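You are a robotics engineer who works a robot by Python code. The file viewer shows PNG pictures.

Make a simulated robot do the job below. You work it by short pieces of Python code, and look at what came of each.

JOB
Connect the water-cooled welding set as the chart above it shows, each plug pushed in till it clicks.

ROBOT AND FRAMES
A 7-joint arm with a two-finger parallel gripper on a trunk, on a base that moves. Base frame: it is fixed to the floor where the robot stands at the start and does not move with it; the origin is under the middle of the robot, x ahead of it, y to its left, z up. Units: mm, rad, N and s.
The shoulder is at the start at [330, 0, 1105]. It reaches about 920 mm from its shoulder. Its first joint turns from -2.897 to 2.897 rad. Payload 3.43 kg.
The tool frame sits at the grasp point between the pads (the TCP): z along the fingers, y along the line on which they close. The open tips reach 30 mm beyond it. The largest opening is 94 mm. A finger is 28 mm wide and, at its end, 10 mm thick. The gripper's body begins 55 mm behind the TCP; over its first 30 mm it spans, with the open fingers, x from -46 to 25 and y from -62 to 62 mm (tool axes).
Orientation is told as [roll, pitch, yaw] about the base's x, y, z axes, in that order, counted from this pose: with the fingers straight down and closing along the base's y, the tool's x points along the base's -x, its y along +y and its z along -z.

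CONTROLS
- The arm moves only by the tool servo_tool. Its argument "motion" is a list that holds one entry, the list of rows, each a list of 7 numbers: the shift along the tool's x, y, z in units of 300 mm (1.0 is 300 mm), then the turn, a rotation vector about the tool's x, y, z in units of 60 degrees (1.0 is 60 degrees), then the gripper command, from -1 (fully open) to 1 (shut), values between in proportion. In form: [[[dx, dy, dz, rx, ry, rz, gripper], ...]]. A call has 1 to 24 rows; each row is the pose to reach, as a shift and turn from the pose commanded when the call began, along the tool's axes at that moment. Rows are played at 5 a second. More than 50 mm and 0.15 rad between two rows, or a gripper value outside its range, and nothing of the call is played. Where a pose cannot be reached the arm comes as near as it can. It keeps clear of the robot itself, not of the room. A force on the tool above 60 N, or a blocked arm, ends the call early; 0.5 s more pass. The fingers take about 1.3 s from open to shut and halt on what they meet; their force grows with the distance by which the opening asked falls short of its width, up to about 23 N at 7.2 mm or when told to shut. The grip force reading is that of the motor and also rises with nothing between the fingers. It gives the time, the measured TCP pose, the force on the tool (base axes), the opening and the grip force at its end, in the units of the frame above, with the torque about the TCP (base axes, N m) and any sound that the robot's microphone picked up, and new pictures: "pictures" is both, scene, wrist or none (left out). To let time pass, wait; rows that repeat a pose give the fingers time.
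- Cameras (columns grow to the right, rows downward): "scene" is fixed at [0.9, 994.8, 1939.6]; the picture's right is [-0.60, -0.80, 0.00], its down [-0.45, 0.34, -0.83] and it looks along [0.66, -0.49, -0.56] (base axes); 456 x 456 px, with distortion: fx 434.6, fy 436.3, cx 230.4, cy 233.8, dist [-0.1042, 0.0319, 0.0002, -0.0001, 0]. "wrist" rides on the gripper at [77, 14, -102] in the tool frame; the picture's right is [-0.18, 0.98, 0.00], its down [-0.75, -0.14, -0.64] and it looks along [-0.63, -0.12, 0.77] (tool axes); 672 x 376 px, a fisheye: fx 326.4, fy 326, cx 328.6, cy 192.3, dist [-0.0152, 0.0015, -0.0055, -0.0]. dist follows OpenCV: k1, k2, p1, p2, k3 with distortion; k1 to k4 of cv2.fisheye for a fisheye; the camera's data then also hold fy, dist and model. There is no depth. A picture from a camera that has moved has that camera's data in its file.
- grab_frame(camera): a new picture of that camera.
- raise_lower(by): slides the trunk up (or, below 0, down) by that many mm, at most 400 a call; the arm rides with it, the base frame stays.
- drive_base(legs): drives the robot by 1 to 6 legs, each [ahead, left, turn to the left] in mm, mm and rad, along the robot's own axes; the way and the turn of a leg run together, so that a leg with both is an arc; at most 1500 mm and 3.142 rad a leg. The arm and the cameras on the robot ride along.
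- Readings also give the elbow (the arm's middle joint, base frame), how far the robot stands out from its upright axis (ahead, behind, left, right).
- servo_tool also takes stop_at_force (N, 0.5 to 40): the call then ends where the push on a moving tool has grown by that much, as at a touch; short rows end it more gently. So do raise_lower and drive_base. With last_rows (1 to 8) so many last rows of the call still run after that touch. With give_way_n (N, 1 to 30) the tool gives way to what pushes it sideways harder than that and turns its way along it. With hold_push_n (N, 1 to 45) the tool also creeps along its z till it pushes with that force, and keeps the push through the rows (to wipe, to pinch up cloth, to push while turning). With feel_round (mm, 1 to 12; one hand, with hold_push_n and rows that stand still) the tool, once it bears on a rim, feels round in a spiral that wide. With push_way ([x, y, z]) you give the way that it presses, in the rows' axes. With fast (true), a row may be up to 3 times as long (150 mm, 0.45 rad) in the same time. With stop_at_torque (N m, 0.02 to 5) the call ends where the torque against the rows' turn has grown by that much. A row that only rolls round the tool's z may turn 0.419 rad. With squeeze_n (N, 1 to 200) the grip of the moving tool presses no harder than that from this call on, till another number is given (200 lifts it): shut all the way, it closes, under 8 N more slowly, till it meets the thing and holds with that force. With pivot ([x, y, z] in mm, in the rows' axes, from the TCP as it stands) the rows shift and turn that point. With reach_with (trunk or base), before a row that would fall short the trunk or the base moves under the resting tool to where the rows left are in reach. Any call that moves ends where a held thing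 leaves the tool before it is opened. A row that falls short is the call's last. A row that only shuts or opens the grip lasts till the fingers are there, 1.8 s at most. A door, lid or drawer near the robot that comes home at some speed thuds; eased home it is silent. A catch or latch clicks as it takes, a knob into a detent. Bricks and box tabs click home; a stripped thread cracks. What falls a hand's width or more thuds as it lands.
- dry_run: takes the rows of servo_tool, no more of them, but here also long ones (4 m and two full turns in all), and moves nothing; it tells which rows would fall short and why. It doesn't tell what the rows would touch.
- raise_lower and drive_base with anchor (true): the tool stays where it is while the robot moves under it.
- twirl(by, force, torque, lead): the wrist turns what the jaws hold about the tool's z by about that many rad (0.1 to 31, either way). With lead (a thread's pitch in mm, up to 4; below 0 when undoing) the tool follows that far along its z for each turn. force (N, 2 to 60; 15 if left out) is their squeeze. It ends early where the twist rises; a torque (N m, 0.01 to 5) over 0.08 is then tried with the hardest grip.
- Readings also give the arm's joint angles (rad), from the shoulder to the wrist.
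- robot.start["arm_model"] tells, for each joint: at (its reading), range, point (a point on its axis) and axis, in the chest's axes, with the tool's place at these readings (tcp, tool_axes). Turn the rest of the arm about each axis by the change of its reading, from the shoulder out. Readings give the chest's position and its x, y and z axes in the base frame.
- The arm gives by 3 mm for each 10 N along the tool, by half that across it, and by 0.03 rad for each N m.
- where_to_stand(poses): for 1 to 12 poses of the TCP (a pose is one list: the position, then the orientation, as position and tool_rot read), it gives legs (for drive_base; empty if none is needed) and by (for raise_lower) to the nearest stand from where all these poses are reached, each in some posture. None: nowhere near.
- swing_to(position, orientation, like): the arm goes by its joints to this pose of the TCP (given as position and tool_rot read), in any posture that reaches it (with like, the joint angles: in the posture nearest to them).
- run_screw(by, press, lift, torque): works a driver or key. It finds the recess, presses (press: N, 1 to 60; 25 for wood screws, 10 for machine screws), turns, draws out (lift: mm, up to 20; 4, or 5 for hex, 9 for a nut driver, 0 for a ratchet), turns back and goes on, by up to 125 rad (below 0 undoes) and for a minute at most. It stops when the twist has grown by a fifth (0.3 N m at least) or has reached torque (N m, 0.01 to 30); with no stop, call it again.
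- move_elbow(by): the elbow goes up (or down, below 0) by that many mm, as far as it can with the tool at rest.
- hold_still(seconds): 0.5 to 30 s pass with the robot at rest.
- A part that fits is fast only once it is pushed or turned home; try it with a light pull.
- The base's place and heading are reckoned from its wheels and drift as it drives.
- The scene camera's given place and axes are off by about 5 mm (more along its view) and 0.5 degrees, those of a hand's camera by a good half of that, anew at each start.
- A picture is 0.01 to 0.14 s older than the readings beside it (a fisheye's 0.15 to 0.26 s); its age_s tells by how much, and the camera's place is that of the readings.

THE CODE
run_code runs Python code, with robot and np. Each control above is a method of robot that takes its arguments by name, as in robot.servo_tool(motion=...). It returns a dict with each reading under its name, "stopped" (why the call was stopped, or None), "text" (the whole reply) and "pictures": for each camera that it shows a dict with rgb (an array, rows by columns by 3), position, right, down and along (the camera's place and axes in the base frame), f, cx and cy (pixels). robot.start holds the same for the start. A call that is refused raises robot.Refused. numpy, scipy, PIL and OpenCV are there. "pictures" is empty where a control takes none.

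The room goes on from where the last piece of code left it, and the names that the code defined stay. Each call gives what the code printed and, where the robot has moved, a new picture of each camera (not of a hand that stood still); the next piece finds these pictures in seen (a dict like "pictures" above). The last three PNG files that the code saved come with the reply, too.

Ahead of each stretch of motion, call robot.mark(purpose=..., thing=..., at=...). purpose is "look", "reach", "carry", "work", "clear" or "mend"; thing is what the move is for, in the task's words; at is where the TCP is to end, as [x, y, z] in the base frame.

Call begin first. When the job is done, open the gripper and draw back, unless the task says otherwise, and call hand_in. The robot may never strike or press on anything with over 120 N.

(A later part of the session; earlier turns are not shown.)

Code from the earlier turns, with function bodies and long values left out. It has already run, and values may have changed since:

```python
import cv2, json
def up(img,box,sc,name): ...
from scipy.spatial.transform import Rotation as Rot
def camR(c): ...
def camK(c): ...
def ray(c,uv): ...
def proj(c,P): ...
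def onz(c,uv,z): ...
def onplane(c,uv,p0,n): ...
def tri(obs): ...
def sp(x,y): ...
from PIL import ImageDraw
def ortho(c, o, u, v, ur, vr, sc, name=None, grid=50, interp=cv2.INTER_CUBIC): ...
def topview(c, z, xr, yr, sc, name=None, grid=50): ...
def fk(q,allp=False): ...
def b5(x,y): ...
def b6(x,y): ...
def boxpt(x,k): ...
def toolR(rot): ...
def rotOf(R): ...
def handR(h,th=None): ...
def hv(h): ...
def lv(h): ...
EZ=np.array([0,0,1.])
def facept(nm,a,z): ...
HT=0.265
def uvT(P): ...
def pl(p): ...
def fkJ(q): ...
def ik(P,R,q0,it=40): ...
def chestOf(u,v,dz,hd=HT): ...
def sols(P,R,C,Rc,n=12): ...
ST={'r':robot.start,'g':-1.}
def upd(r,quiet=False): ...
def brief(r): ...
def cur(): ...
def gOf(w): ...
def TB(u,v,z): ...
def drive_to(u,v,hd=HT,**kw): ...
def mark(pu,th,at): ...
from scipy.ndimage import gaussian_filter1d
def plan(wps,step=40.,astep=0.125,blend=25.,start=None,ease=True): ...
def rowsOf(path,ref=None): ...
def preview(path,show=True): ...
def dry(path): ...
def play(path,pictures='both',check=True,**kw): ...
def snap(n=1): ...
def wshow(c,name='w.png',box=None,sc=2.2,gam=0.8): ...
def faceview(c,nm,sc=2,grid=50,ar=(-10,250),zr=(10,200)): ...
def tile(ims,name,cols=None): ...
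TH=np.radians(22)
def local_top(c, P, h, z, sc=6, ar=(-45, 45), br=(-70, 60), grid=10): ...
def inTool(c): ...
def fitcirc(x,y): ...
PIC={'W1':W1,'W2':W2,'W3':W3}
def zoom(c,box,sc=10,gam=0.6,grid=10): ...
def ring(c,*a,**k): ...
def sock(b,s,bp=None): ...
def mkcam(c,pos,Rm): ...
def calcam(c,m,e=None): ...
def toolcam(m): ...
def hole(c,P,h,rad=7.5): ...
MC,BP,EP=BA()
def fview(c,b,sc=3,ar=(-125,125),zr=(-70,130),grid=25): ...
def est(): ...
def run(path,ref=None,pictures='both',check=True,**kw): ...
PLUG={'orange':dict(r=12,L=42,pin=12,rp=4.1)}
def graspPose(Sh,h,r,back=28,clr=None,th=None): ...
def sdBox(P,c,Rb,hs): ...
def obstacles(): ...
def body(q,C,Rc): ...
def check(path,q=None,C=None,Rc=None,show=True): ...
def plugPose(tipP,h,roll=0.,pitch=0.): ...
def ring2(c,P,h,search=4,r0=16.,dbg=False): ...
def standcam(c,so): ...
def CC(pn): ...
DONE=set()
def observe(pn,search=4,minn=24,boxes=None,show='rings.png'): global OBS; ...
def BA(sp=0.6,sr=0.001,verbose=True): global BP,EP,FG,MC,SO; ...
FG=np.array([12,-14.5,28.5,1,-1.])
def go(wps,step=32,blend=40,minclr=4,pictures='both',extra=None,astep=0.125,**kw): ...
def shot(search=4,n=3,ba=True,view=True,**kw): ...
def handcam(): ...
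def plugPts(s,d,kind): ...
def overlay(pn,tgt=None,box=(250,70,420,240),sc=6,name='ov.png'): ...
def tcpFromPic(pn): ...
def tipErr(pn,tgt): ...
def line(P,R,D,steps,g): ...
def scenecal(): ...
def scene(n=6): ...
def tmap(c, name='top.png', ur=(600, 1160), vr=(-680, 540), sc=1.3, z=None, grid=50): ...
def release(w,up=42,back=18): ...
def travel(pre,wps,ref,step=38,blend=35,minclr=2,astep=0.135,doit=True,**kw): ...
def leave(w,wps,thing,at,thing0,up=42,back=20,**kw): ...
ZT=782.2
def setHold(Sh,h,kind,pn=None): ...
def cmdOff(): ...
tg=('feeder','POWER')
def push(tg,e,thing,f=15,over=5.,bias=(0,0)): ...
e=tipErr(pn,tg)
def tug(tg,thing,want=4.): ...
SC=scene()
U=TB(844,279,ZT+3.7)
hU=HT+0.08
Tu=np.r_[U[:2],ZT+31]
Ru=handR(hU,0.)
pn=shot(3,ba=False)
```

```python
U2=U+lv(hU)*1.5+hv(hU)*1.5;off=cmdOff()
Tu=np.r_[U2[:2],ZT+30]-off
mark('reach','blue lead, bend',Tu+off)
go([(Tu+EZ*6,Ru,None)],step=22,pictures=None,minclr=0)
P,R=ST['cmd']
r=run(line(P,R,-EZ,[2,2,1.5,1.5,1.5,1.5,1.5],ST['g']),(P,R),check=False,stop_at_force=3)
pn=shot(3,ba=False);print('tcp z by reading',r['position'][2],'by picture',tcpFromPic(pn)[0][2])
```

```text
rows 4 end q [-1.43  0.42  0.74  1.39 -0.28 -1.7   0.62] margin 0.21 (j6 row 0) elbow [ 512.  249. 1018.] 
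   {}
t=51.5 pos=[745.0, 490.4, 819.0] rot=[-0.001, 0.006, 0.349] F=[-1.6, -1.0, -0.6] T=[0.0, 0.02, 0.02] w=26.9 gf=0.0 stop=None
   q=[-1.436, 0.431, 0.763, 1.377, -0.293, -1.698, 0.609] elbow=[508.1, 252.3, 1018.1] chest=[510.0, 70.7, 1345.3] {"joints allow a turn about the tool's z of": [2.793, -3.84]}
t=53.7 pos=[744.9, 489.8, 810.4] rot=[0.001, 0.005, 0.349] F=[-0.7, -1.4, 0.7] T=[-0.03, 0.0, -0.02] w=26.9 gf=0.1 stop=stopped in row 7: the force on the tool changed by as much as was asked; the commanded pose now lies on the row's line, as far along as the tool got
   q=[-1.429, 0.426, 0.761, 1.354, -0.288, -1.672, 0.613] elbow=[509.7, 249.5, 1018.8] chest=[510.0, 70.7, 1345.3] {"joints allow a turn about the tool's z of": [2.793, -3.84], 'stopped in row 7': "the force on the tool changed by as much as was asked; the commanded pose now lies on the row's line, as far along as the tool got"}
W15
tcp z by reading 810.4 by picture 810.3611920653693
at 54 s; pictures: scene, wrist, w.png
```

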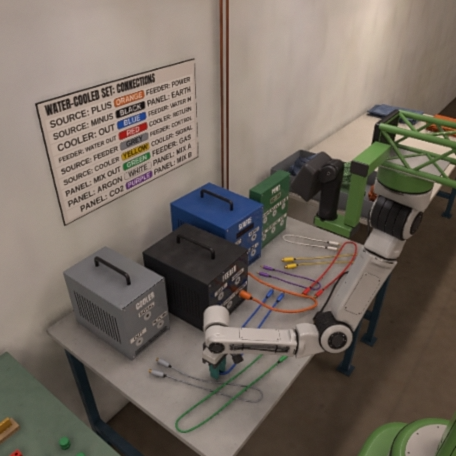

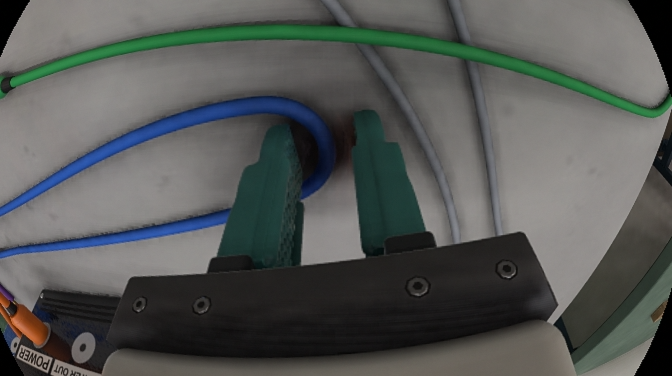

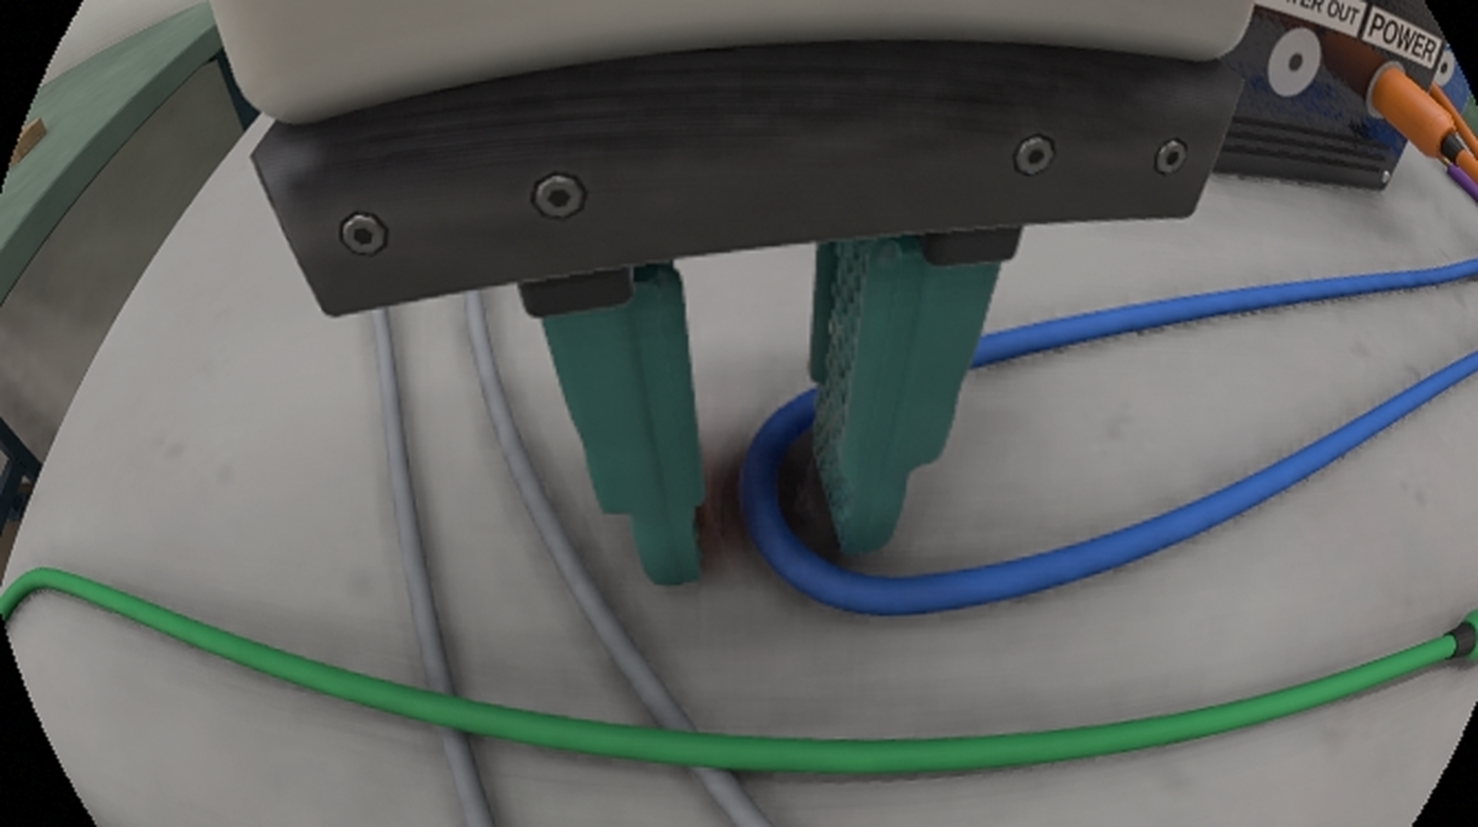

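```python
FX,FZ=12.8,28.2
ref=est();P,R=ref;g=gOf(3.5)
mark('reach','blue lead, bend',P)
r=run([(P+EZ*0.6,R,g)],ref,pictures=None,check=False)
Pe=TB(778,476,0);Re=Rot.from_rotvec(hv(hU)*0.2).as_matrix()@handR(hU+0.12,0.)
mark('carry','blue lead, out from under the orange',Pe+EZ*(ZT+38))
go([(P+EZ*18+lv(HT)*18,R,None),(Pe+EZ*(ZT+52)-lv(HT)*20+hv(HT)*6,Re,None),(Pe+EZ*(ZT+42),Re,None)],step=26,blend=15,minclr=0)
SC=scene();tmap(SC)
```

```text
t=54.5 pos=[745.0, 489.9, 810.9] rot=[0.001, 0.006, 0.349] F=[0.2, -0.3, 0.9] T=[-0.01, 0.03, -0.01] w=9.0 gf=12.6 stop=None
   q=[-1.429, 0.428, 0.761, 1.356, -0.29, -1.674, 0.613] elbow=[509.7, 249.5, 1018.8] chest=[510.0, 70.7, 1345.3] {"joints allow a turn about the tool's z of": [2.793, -3.84]}
rows 10 end q [-1.47  0.69  0.63  0.94 -0.26 -1.38  0.76] margin 0.32 (j6 row 0) elbow [ 487.  331. 1079.] 
   {}
t=56.8 pos=[627.6, 663.0, 824.3] rot=[0.197, -0.028, 0.455] F=[-0.1, 0.5, 0.0] T=[-0.04, -0.02, 0.02] w=8.5 gf=14.7 stop=None
   q=[-1.456, 0.684, 0.595, 0.948, -0.243, -1.384, 0.785] elbow=[489.9, 328.8, 1079.3] chest=[510.0, 70.7, 1345.3] {"joints allow a turn about the tool's z of": [2.443, -4.189]}
at 57 s; pictures: scene, wrist, top.png
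```

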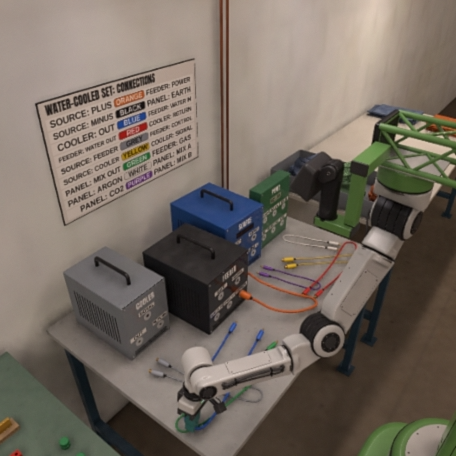

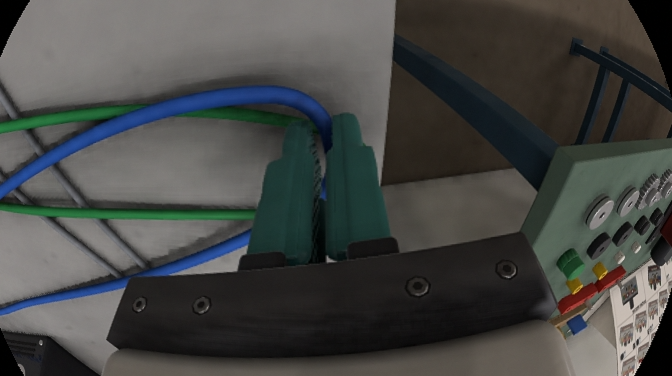

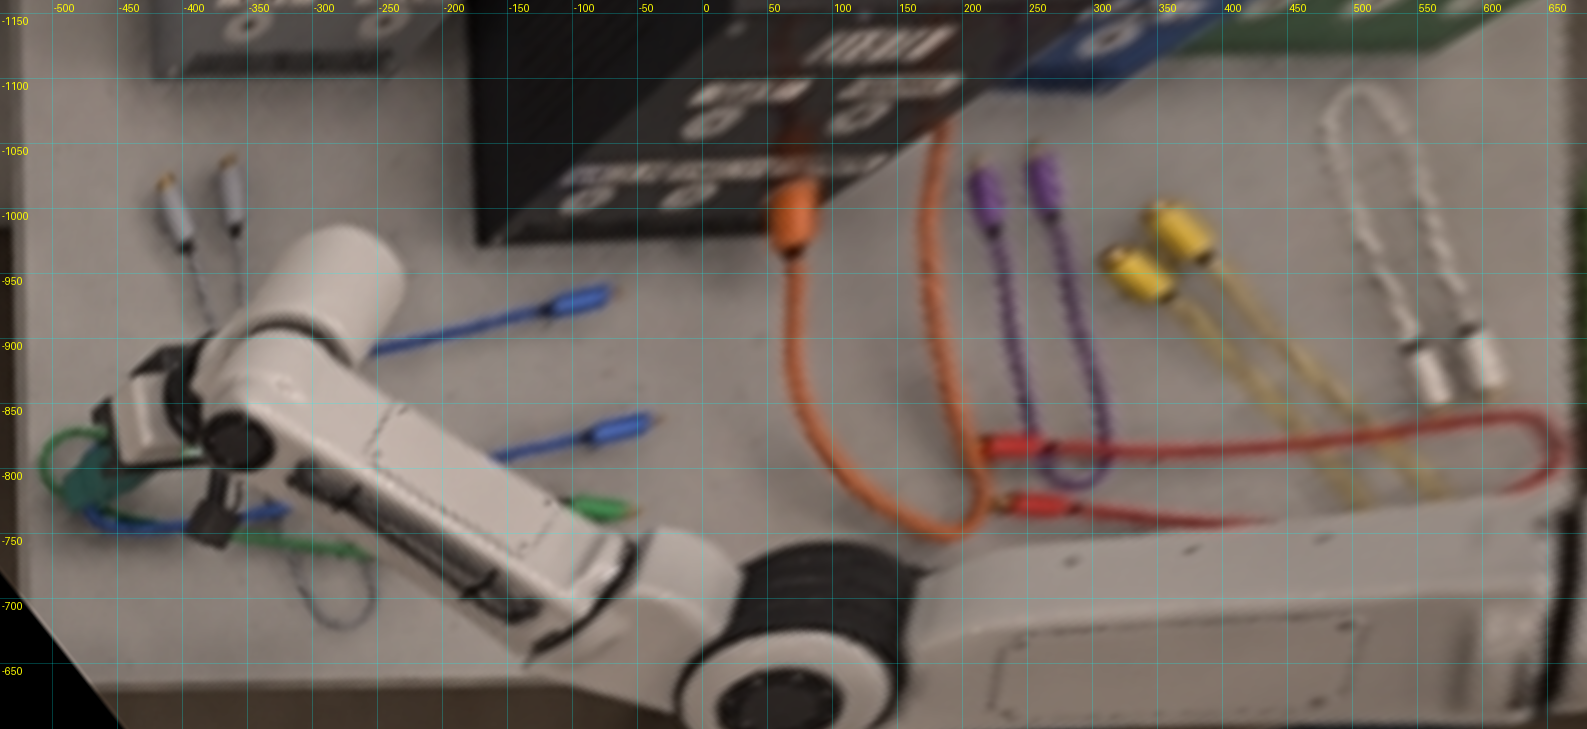

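```python
Pe=TB(752,574,0);Re=Rot.from_rotvec(hv(hU)*0.33).as_matrix()@handR(hU+0.1,0.)
mark('carry','blue lead, out from under the orange',Pe+EZ*(ZT+40))
go([(Pe+EZ*(ZT+46)-lv(HT)*30+hv(HT)*8,Re,None),(Pe+EZ*(ZT+40),Re,None)],step=26,blend=15,minclr=0)
SC=scene();tmap(SC);pn=shot(3,ba=False)
```

```text
rows 6 end q [-1.3   1.    0.4   0.23 -0.19 -0.92  0.95] margin 0.19 (j4 row 5) elbow [ 522.  402. 1175.] 
   {}
t=58.4 pos=[576.3, 750.6, 821.6] rot=[0.332, -0.037, 0.441] F=[0.7, -0.5, -0.4] T=[0.02, 0.01, 0.0] w=8.4 gf=14.9 stop=None
   q=[-1.295, 1.014, 0.396, 0.195, -0.188, -0.897, 0.955] elbow=[522.8, 400.7, 1181.2] chest=[510.0, 70.8, 1345.8] {"joints allow a turn about the tool's z of": [1.92, -4.014]}
W16
at 58 s; pictures: scene, wrist, top.png, w.png
```

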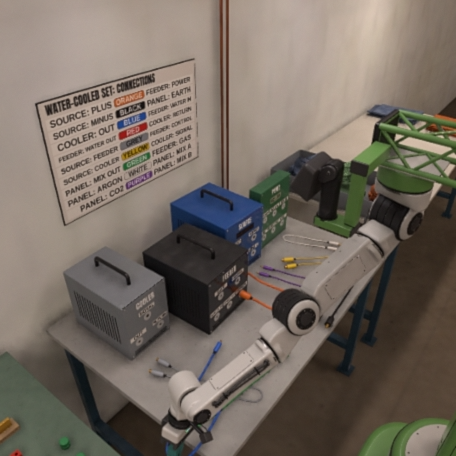

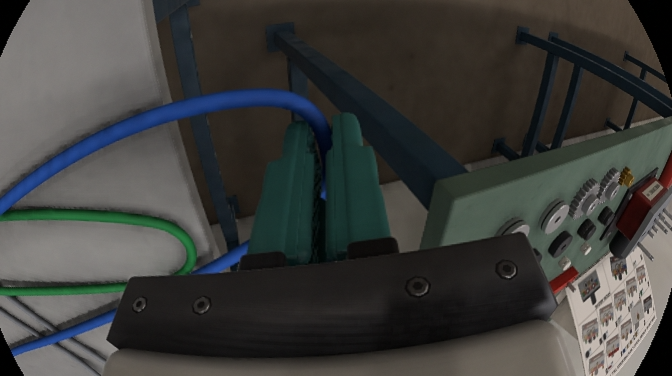

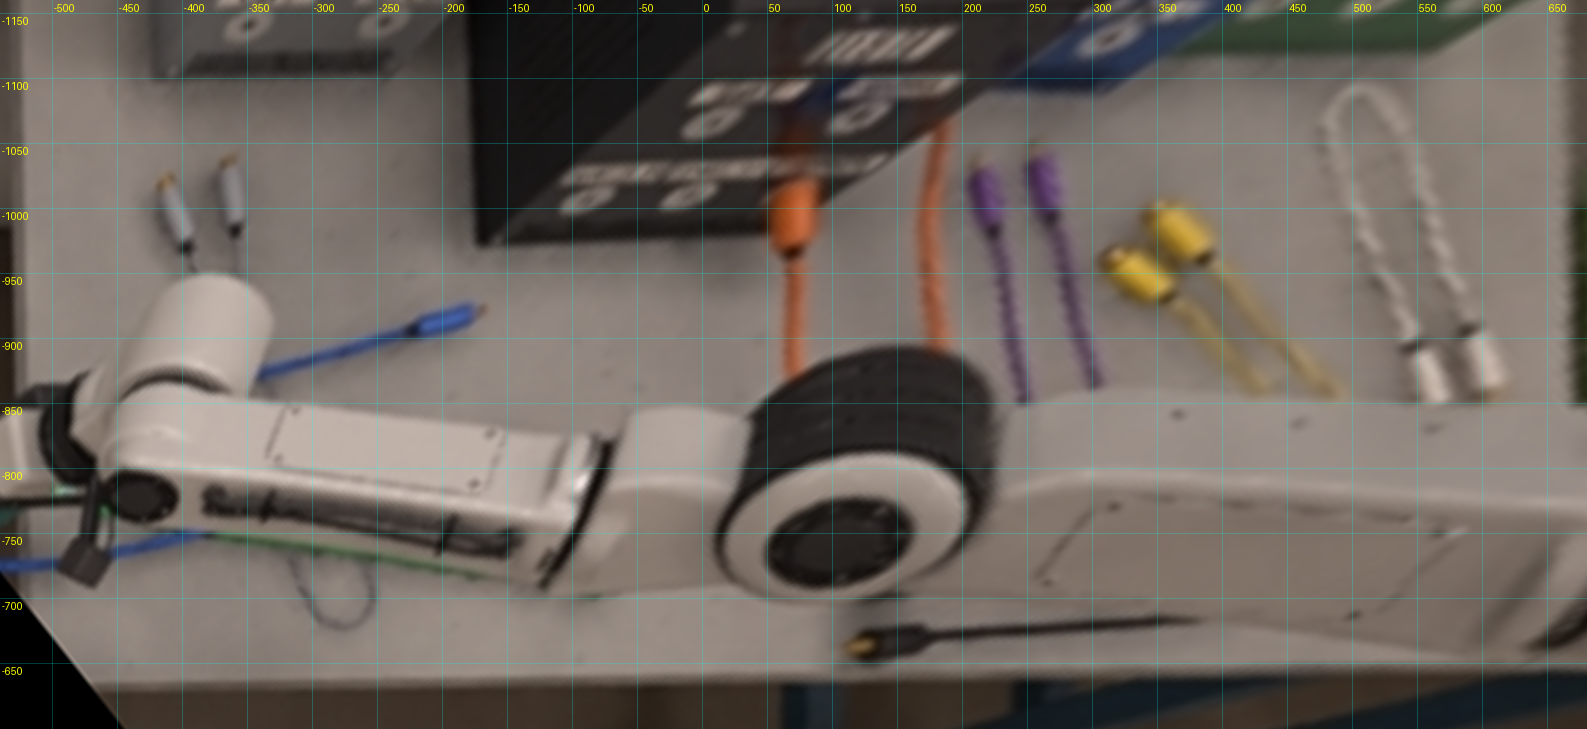

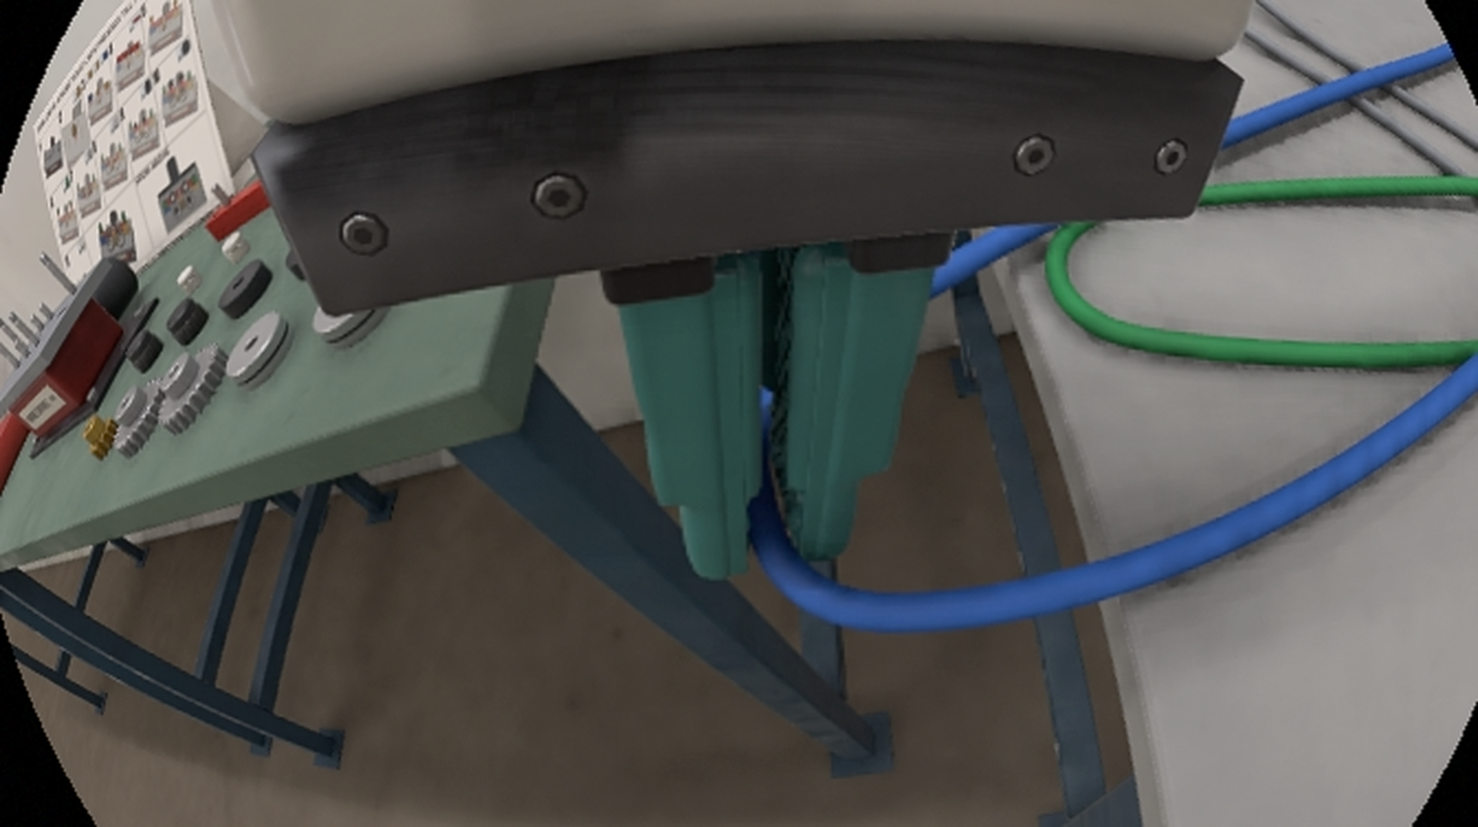

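```python
def graspPose(Sh,h,r,back=29,clr=None,th=None):
    th=TH if th is None else th
    clr=(1.2 if r<10 else 3.0) if clr is None else clr
    T=np.r_[Sh[:2],0]-hv(h)*back+EZ*(ZT+clr+FZ*np.cos(th)+FX*np.sin(th));return T,handR(h,th)
PLUG['blue']=dict(r=8.2,L=42,pin=12,rp=3.3,rb=5)
h=HT+np.radians(-74);Sh=TB(919,177,ZT+8.2);T,R=graspPose(Sh,h,8.2);Tpre=T+EZ*55-hv(h)*12
P,R_=ST['cmd'];ST['hold']=dict(s=np.zeros(3),d=np.array([-1.,0,0]),kind='blue')
r=leave(22,[(TB(830,400,900),handR(HT-0.5,0.25),26),(Tpre,R,28)],'blue lead, first plug',T,'blue lead, bend',up=45,back=0)
def look_plug(Sh,h,kind,ar=(-45,45),br=(-35,70),**kw):
    pn=shot(3,**kw);z=ZT+PLUG[kind]['r']
    tile([local_top(CC(pn),Sh,h,z,9,ar,br,5)],'pl.png')
    d_=CC(pn)['position']-np.r_[Sh[:2],z];print('cam right %.1f back %.1f up %.1f'%(-d_@lv(h),-d_@hv(h),d_[2]));return pn
pn=look_plug(Sh,h,'blue')
```

```text
rows 16 end q [-1.43  0.68  1.08  1.2  -0.97 -1.64  1.75] margin 0.16 (j4 row 0) elbow [ 510.  320. 1069.] 
   {'hand': '67 feeder @15', 'rail': '40 feeder @15'}
t=60.1 pos=[589.3, 728.3, 866.7] rot=[0.301, -0.038, 0.388] F=[0.1, -0.3, -0.3] T=[-0.02, 0.0, -0.02] w=22.6 gf=0.2 stop=None
   q=[-1.47, 0.824, 0.593, 0.806, -0.271, -1.276, 0.909] elbow=[480.8, 361.6, 1118.4] chest=[509.4, 69.4, 1346.5] {"joints allow a turn about the tool's z of": [2.269, -4.189]}
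t=63.1 pos=[820.3, 446.9, 870.2] rot=[-0.003, -0.385, -1.03] F=[0.1, -0.4, -0.5] T=[0.0, 0.0, -0.02] w=27.3 gf=0.0 stop=None
   q=[-1.349, 0.593, 0.857, 1.22, -0.808, -1.737, 1.82] elbow=[527.7, 295.8, 1047.0] chest=[510.6, 71.7, 1344.0] {"joints allow a turn about the tool's z of": [1.222, -5.061]}
   cooler RETURN off [3.9 0.5] r 15.92 n 44 rms 0.09
cost 39.2 mount [ 0.85 -0.95  3.03] [0.02 0.18 0.17] sd [0.22 0.93 0.67] finger [ 13.55 -13.24  27.56   1.06  -0.97] last stand [ 1.06 -0.88 -0.06]
   cooler [977.48 603.   842.55   0.29  49.97  -0.    80.  ] 16.66 deg sd [0.67 0.57 1.07] 0.19
   feeder [927.2  306.31 842.62   0.3   74.7   50.1   79.56] 17.44 deg sd [0.46 0.35 1.05] 0.09
   source [1105.76   96.86  842.46    0.23   60.13   60.52   79.54] 13.39 deg sd [0.76 0.51 1.05] 0.31
   panel [1199.91 -144.9   842.49    0.28   74.91   74.61   89.63] 16.00 deg sd [1.11 0.98 1.1 ] 0.18
   [] {'W13': [-0.2, -0.72, 0.28, -0.06, -0.03, -0.07], 'W17': [-0.28, 1.1, -0.63, 0.01, 0.02, 0.03]}
W17
cam right -15.7 back 148.4 up 142.0
at 63 s; pictures: scene, wrist, w.png, rings.png, pl.png
```

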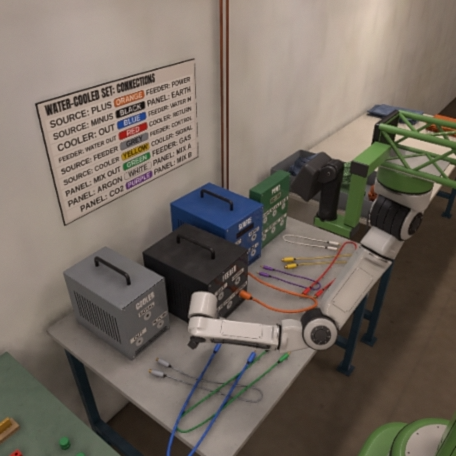

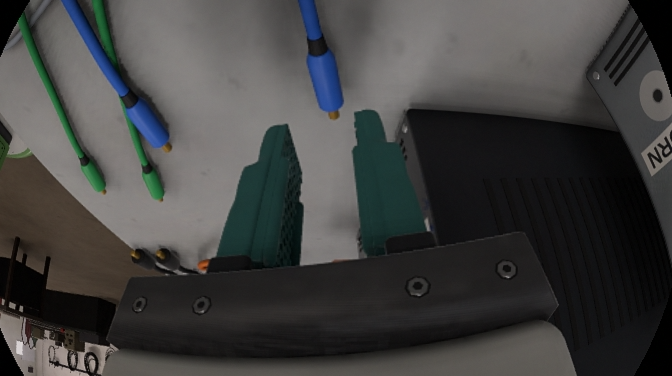

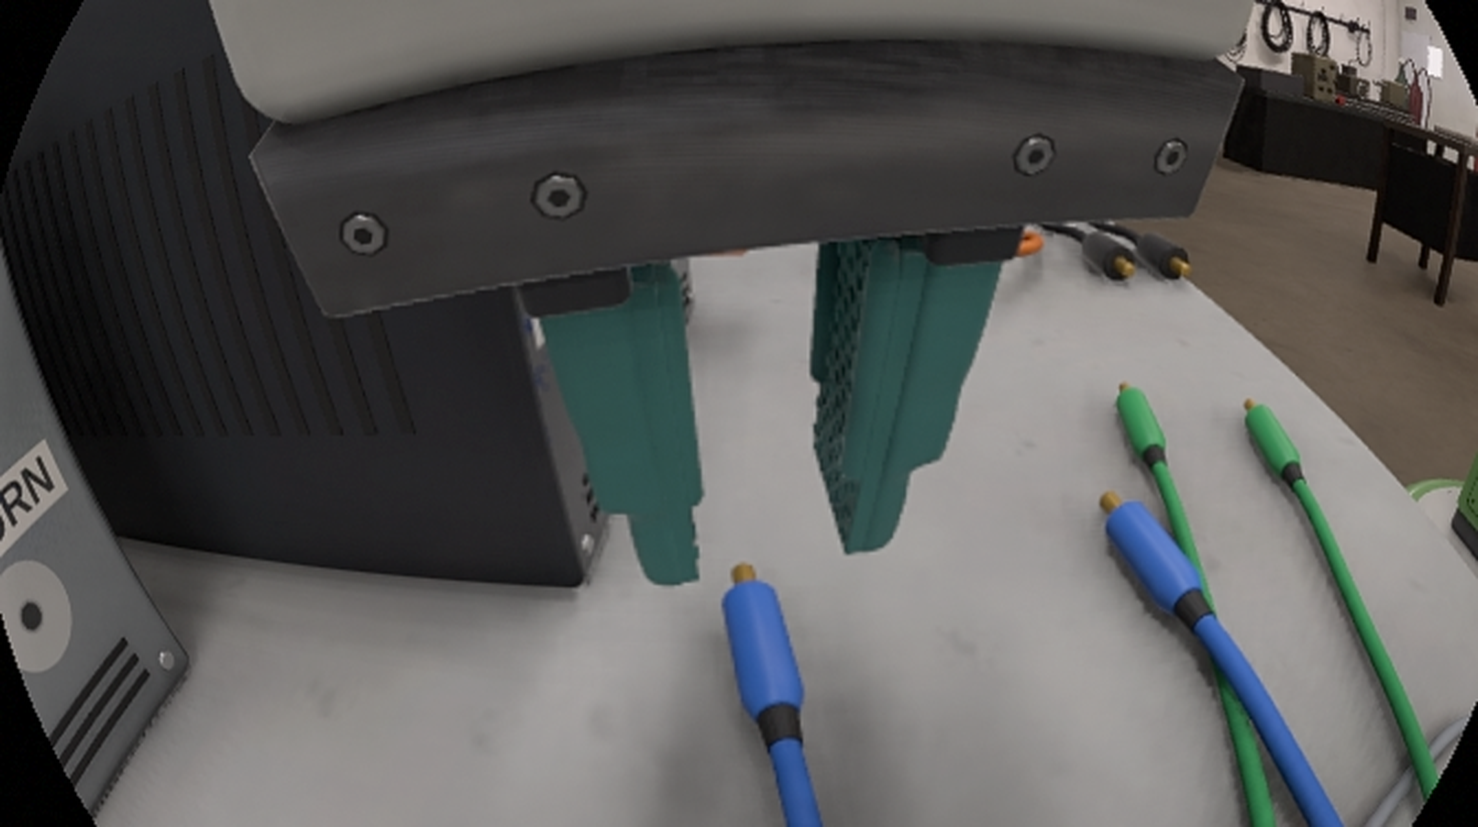

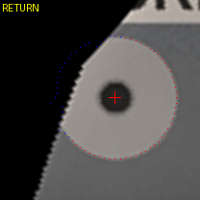

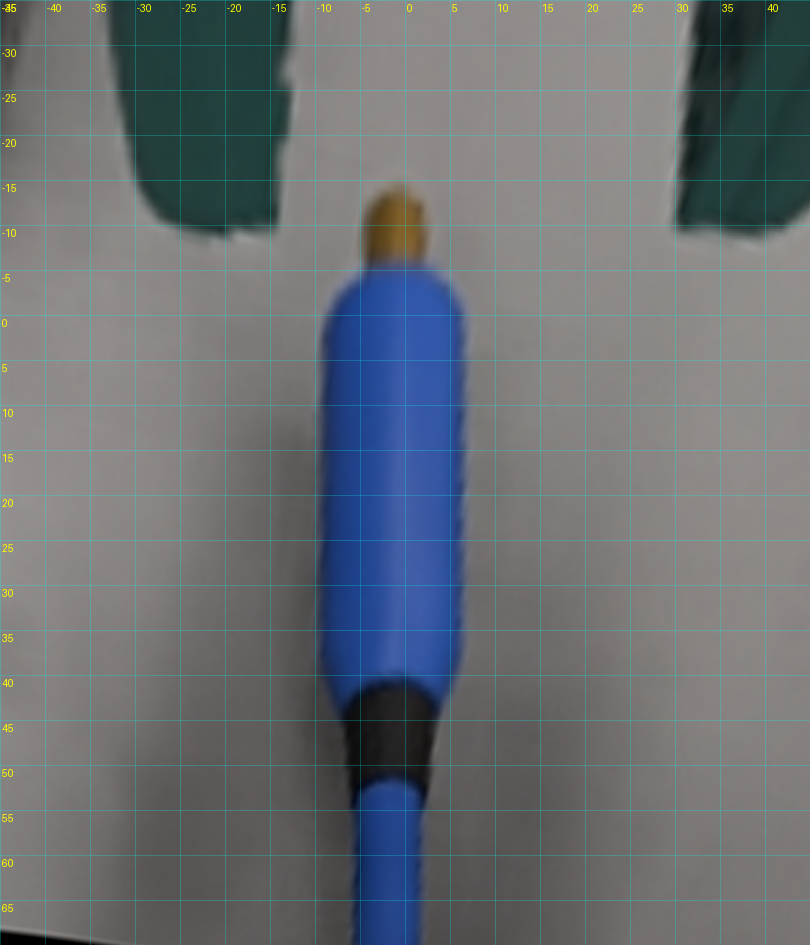

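```python
PLUG['blue']=dict(r=8.1,L=42.3,pin=12.2,rp=3.6,rb=5.2)
_BA=BA
def BA(*a,**k):
    global ZT,FX,FZ
    H=ST.get('hold');t=handcam()
    if H: sc_=camR(t).T@(H['s']-t['position']);dc_=camR(t).T@H['d']
    _BA(*a,**k);ZT=float(np.mean([BP[b][2] for b in BP]))-59.8;FX,FZ=FG[0],FG[2]
    if H: t=handcam();H['s']=camR(t)@sc_+t['position'];H['d']=camR(t)@dc_
ZT=float(np.mean([BP[b][2] for b in BP]))-59.8;FX,FZ=FG[0],FG[2]
def edge1d(prof,x,ref_in,lo,hi):
    """place of the strongest colour change in [lo,hi]"""
    g=np.linalg.norm(np.gradient(gaussian_filter1d(prof,2,axis=0),axis=0),axis=1);m=(x>=lo)&(x<=hi);g=g*m;i=g.argmax();w=np.clip(g-0.5*g[i],0,None)*(np.abs(x-x[i])<1.5)
    return (w*x).sum()/w.sum()
def measure(pn,Sh,h,kind,win=3.5,show=True,useboot=True,its=3):
    K=PLUG[kind];c=CC(pn);z=ZT+K['r'];Sh=np.r_[Sh[:2],z];img=np.sqrt(c['rgb'].astype(np.float32))*16
    def samp(P):
        uv=proj(c,P.reshape(-1,3)).reshape(P.shape[:-1]+(2,)).astype(np.float32);return cv2.remap(img,uv[...,0],uv[...,1],cv2.INTER_CUBIC)
    for it in range(its):
        d_=c['position']-Sh;rt,bk,up_=-d_@lv(h),-d_@hv(h),d_[2];hw=K['r']*np.hypot(rt,up_)/up_
        x=np.arange(-hw-8,hw+8,0.15);ss=np.arange(5,31,2.5);I=samp(Sh-hv(h)*ss[:,None,None]-lv(h)*x[None,:,None])
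        L=np.array([edge1d(p_,x,None,-hw-win,-hw+win) for p_ in I]);Rr=np.array([edge1d(p_,x,None,hw-win,hw+win) for p_ in I])
        m=(L+Rr)/2;k=np.abs((Rr-L)-np.median(Rr-L))<0.7;co=np.polyfit(ss[k],m[k],1);wd=np.median(Rr-L)*up_/np.hypot(rt,up_)
        Sh=Sh-lv(h)*co[1];h=h+np.arctan(co[0]);d_=c['position']-Sh;rt,bk,up_=-d_@lv(h),-d_@hv(h),d_[2]
        def along(rad,s0,w):
            top=Sh+EZ*rad;s=np.arange(s0-w-3,s0+w+3,0.15);I=samp(top-hv(h)*s[None,:,None]-lv(h)*np.array([-0.7,0,0.7])[:,None,None]).mean(0);return edge1d(I,s,None,s0-w,s0+w)
        sn=along(K['r']-0.6,0,win+0.5);sb=along(K['rb'],K['L'],win+0.5)-K['L'];sp_=along(K['rp'],-K['pin'],win)+K['pin']
        ds=(sn+sb)/2 if useboot else sn;Sh=Sh-hv(h)*ds;win=max(2.,win*0.7)
    print('width %.2f nose %.1f boot %.1f pin %.1f; at u,v'%(wd,sn-ds,sb-ds,sp_-ds),uvT(Sh),'heading %.1f'%np.degrees(h-HT))
    if show:
        im=zoom_world(c,Sh,hv(h),kind);im.save('pl.png')
    return Sh,h
def zoom_world(c,Sh,d,kind,half=62,sc=7):
    m=proj(c,Sh-d*16);box=(int(m[0]-half),int(m[1]-half),int(m[0]+half),int(m[1]+half));im=zoom(c,box,sc,0.75,0);dr=ImageDraw.Draw(im)
    K=PLUG[kind];y=np.cross(EZ,d);y/=np.linalg.norm(y);z=np.cross(d,y);an=np.linspace(0,2*np.pi,48);ci=np.cos(an)[:,None]*y+np.sin(an)[:,None]*z
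    for (a,r_),col in zip(((K['pin'],K['rp']),(-0.6,K['r']),(-K['L']+8,K['r']),(-K['L'],K['rb'])),('red','cyan','cyan','cyan')):
        dr.line([tuple(q) for q in (proj(c,Sh+d*a+ci*r_)+0.5-box[:2])*sc],fill=col)
    return im.rotate(180)
Sh,h=measure(pn,Sh,h,'blue')
def grasp(Sh,h,kind,thing,back=29,clr=None,w=None,via=None,th=None,minclr=3):
    off=cmdOff();T,R=graspPose(Sh,h,PLUG[kind]['r'],back,clr,th);mark('reach',thing,T);T=T-off;print('true-cmd',off)
    wps=[(T+v_,R,w) for v_ in (via or [EZ*20-hv(h)*2])]+[(T,R,w)]
    r=go(wps,step=22,blend=10,minclr=minclr,extra=lambda l:[(l[0],l[1],1.0)])
    pn=shot(3,view=False,show=None);setHold(np.r_[Sh[:2],ZT+PLUG[kind]['r']],h,kind);overlay(pn,None,(275,75,385,205),7)
    return r
r=grasp(Sh,h,'blue','blue lead, first plug')
```

```text
width 15.58 nose 0.2 boot -0.2 pin 0.6; at u,v [919.57 179.82] heading -74.6
true-cmd [ 0.03  0.19 -0.83]
rows 5 end q [-1.31  0.56  0.86  1.09 -0.78 -1.61  1.89] margin 0.29 (j6 row 0) elbow [ 536.  291. 1044.] 
   {'hand': '57 feeder @3', 'rail': '30 feeder @3'}
t=65.0 pos=[826.2, 440.2, 815.2] rot=[0.005, -0.379, -1.039] F=[-0.4, -0.7, 0.0] T=[-0.02, 0.01, 0.01] w=14.5 gf=22.6 stop=None
   q=[-1.312, 0.572, 0.878, 1.079, -0.796, -1.592, 1.892] elbow=[534.3, 291.1, 1047.3] chest=[510.5, 71.6, 1344.4] {"joints allow a turn about the tool's z of": [1.222, -5.061]}
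W18
in-hand [-17.92  -0.02  33.03] [-0.93  0.    0.37]
at 65 s; pictures: scene, wrist, pl.png, ov.png
```

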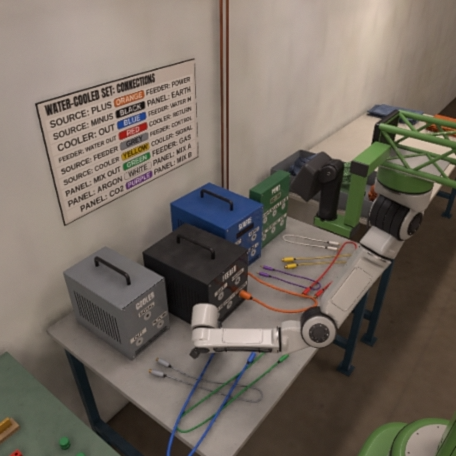

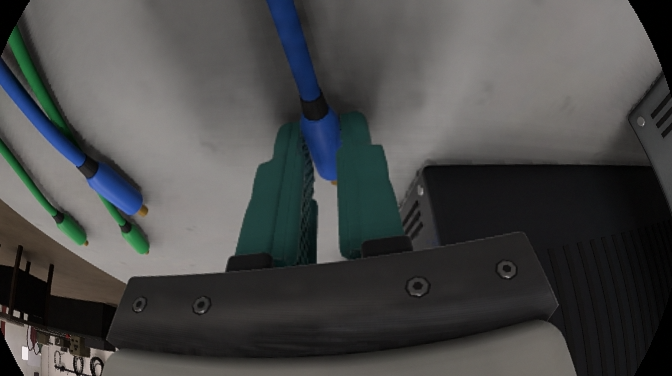

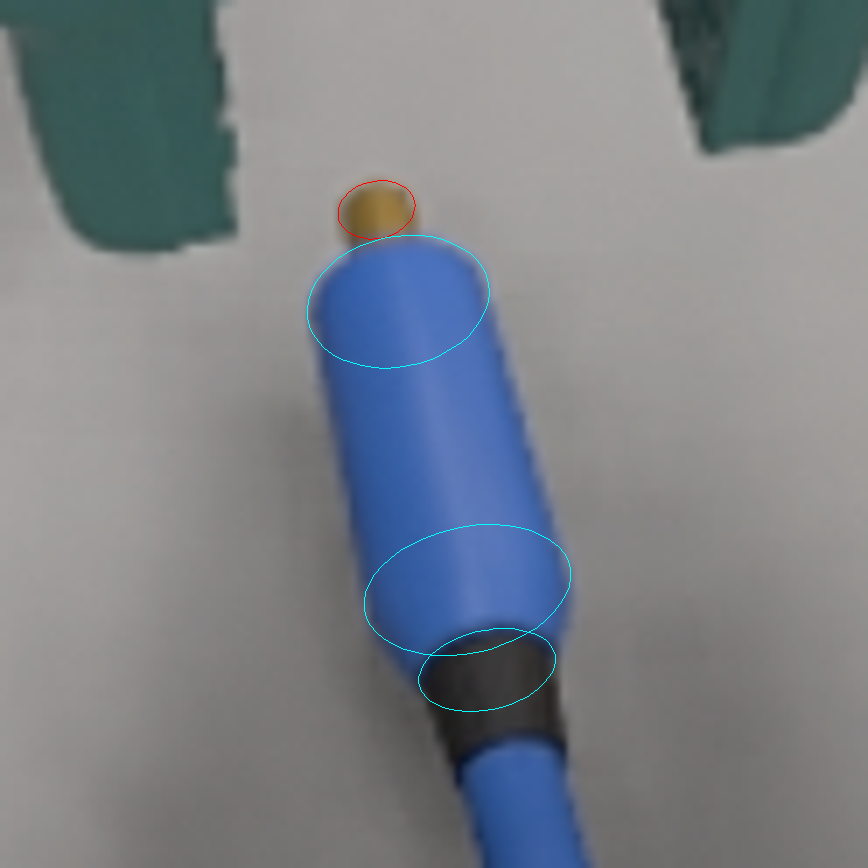

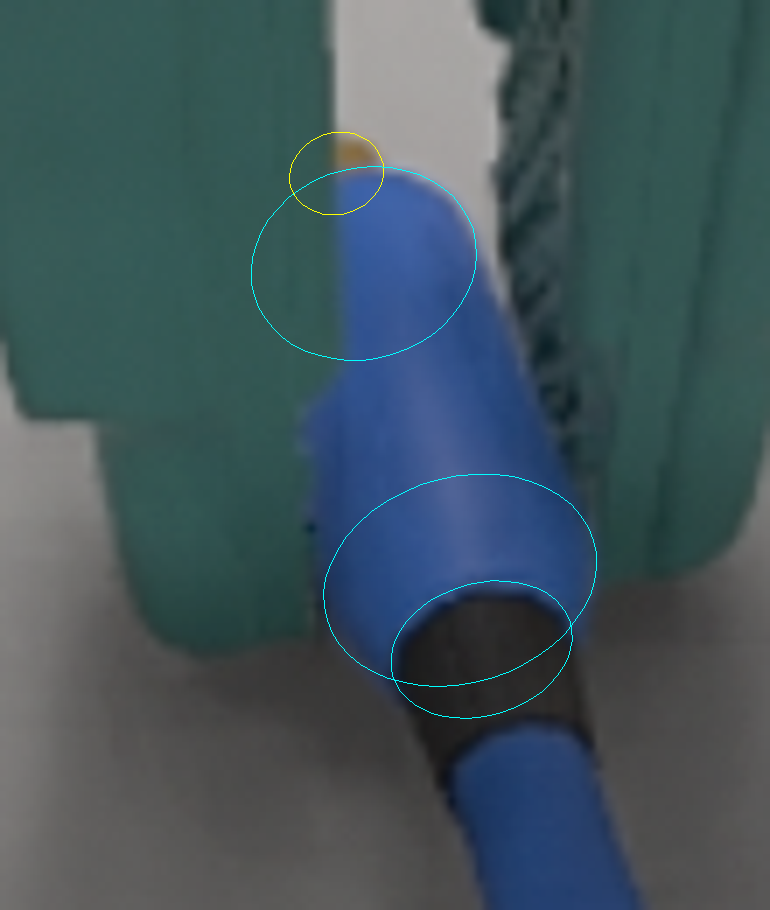

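```python
def inhand(pn,win=2.5,apply=True,useboot=True,lat=-1.2):
    """how far the held plug's nose and boot stand above the model (mm), from their upper edges"""
    H=ST['hold'];K=PLUG[H['kind']];t=handcam();t['rgb']=PIC[pn]['rgb'];img=np.sqrt(PIC[pn]['rgb'].astype(np.float32))*16;d=H['d'];u=np.cross(d,[0,1.,0]);y=np.array([0,1.,0]);out=[]
    for a,rad,ys in((-0.6,K['r']-0.25,np.linspace(-0.45,-0.1,5)*K['r']),(-K['L'],K['rb'],np.linspace(-0.4,0.4,5)*K['rb'])):
        x=np.arange(-win-2,win+2,0.08);P=H['s']+d*a+y*ys[:,None,None]+u*(np.sqrt(rad**2-ys**2)[:,None,None]+x[None,:,None])
        uv=proj(t,P.reshape(-1,3)).reshape(P.shape[:-1]+(2,)).astype(np.float32);I=cv2.remap(img,uv[...,0],uv[...,1],cv2.INTER_CUBIC).mean(0);out.append(edge1d(I,x,None,-win,win))
    print('in-hand: nose %+.2f boot %+.2f'%tuple(out));return np.array(out)
def fixhold(dn,db):
    H=ST['hold'];d=H['d'];u=np.cross(d,[0,1.,0]);L=PLUG[H['kind']]['L'];H['s']=H['s']+u*dn;d=d+u*(dn-db)/L;H['d']=d/np.linalg.norm(d)
def afterGrasp():
    a=inhand(ST['pn']);m=a.mean();fixhold(m*0.7,m*0.7);ST['ih0']=a-m*0.7
afterGrasp()
def carry(tg,vias,thing,roll=0.,gap=18,lift=50,liftback=0,step=30,blend=35,doit=True,**kw):
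    S=sock(*tg);hs=BP[tg[0]][3];P,R=ST.get('cmd') or est();Tq,Rq=plugPose(S-hv(hs)*gap,hs,roll);ST['roll']=roll
    wps=([(P+EZ*lift-hv(HT)*liftback,R,None)] if lift else [])+vias+[(Tq-hv(hs)*22+EZ*4,Rq,None),(Tq,Rq,None)]
    if not doit: path=plan(wps,step=step,blend=blend,start=(P,R));check(path+line(Tq,Rq,hv(hs),[gap+12],1.));print(dry(path+line(Tq,Rq,hv(hs),[gap+16],1.)));return
    mark('carry',thing,plugPose(S,hs,roll)[0])
    r=go(wps,step=step,blend=blend,**kw)
    pn=shot(3,minn=18,show=None);a=inhand(pn)-ST['ih0'];print('slip since grasp',a);overlay(pn,tg,(270,80,395,235),6);return tipErr(pn,tg)
tg=('cooler','OUT')
vias=[(TB(915,290,890),handR(HT-0.6),None)]
carry(tg,vias,'',0.3,doit=False)
```

```text
in-hand: nose -0.39 boot -0.63
rows 16 end q [-0.94  0.85  0.56  0.67 -0.39 -0.97  0.63] margin 0.31 (j6 row 2) elbow [ 635.  345. 1124.] 
   {'wrist': '58 cooler @15', 'hand': '24 cooler @15', 'rail': '9 cooler @15'}
every row is in reach
at 65 s; pictures: scene, wrist
```

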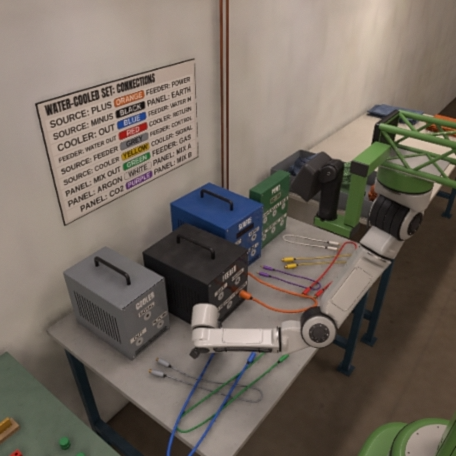

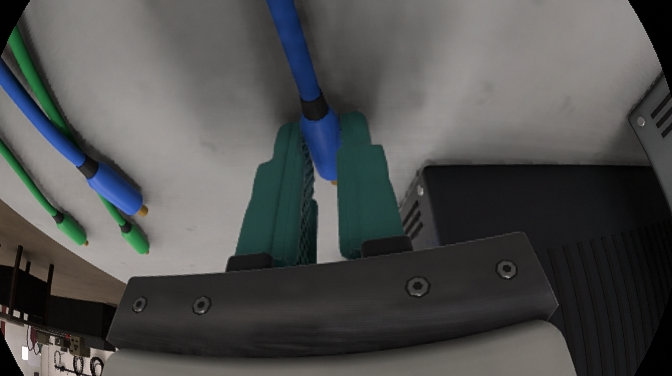

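```python
vias=[(TB(950,280,895),handR(HT-0.6),None)]
e=carry(tg,vias,'blue lead, first plug',0.3)
```

```text
rows 14 end q [-1.04  0.76  0.6   0.87 -0.37 -1.05  0.62] margin 0.31 (j6 row 1) elbow [ 601.  334. 1096.] 
   {'hand': '54 cooler @13', 'rail': '30 feeder @0'}
t=68.2 pos=[909.9, 626.6, 864.8] rot=[0.325, -0.364, 0.17] F=[-0.2, 0.6, -0.5] T=[-0.01, -0.05, 0.0] w=14.4 gf=23.5 stop=None
   q=[-1.03, 0.757, 0.59, 0.857, -0.363, -1.044, 0.63] elbow=[603.1, 332.1, 1099.3] chest=[510.4, 70.4, 1346.8] {"joints allow a turn about the tool's z of": [2.618, -4.014]}
   cooler RETURN off [-1.3  0.4] r 15.93 n 46 rms 0.09
cost 39.9 mount [ 0.9  -0.55  2.77] [0.02 0.16 0.18] sd [0.21 0.88 0.65] finger [ 13.42 -13.34  27.1    1.06  -1.  ] last stand [ 1.05 -0.6  -0.07]
   cooler [977.82 603.36 842.91   0.29  50.03  -0.    80.  ] 16.65 deg sd [0.61 0.5  1.03] 0.19
   feeder [927.33 306.35 842.98   0.3   74.77  50.14  79.63] 17.42 deg sd [0.46 0.35 1.01] 0.09
   source [1105.88   96.69  842.83    0.23   60.16   60.53   79.59] 13.37 deg sd [0.76 0.49 1.01] 0.31
   panel [1199.94 -145.19  842.86    0.28   74.92   74.62   89.67] 15.97 deg sd [1.1  0.95 1.07] 0.17
   [] {'W17': [-0.29, 1.37, -0.62, 0.01, 0.02, 0.04], 'W19': [-0.11, -0.49, -0.05, -0.01, 0.0, -0.01]}
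W19
in-hand: nose +0.94 boot +1.10
slip since grasp [0.97 1.37]
tip (along,left,up) [-17.68  -2.16  -0.17] axis err yaw -0.15 pitch 0.04 deg
at 68 s; pictures: scene, wrist, w.png, ov.png
```

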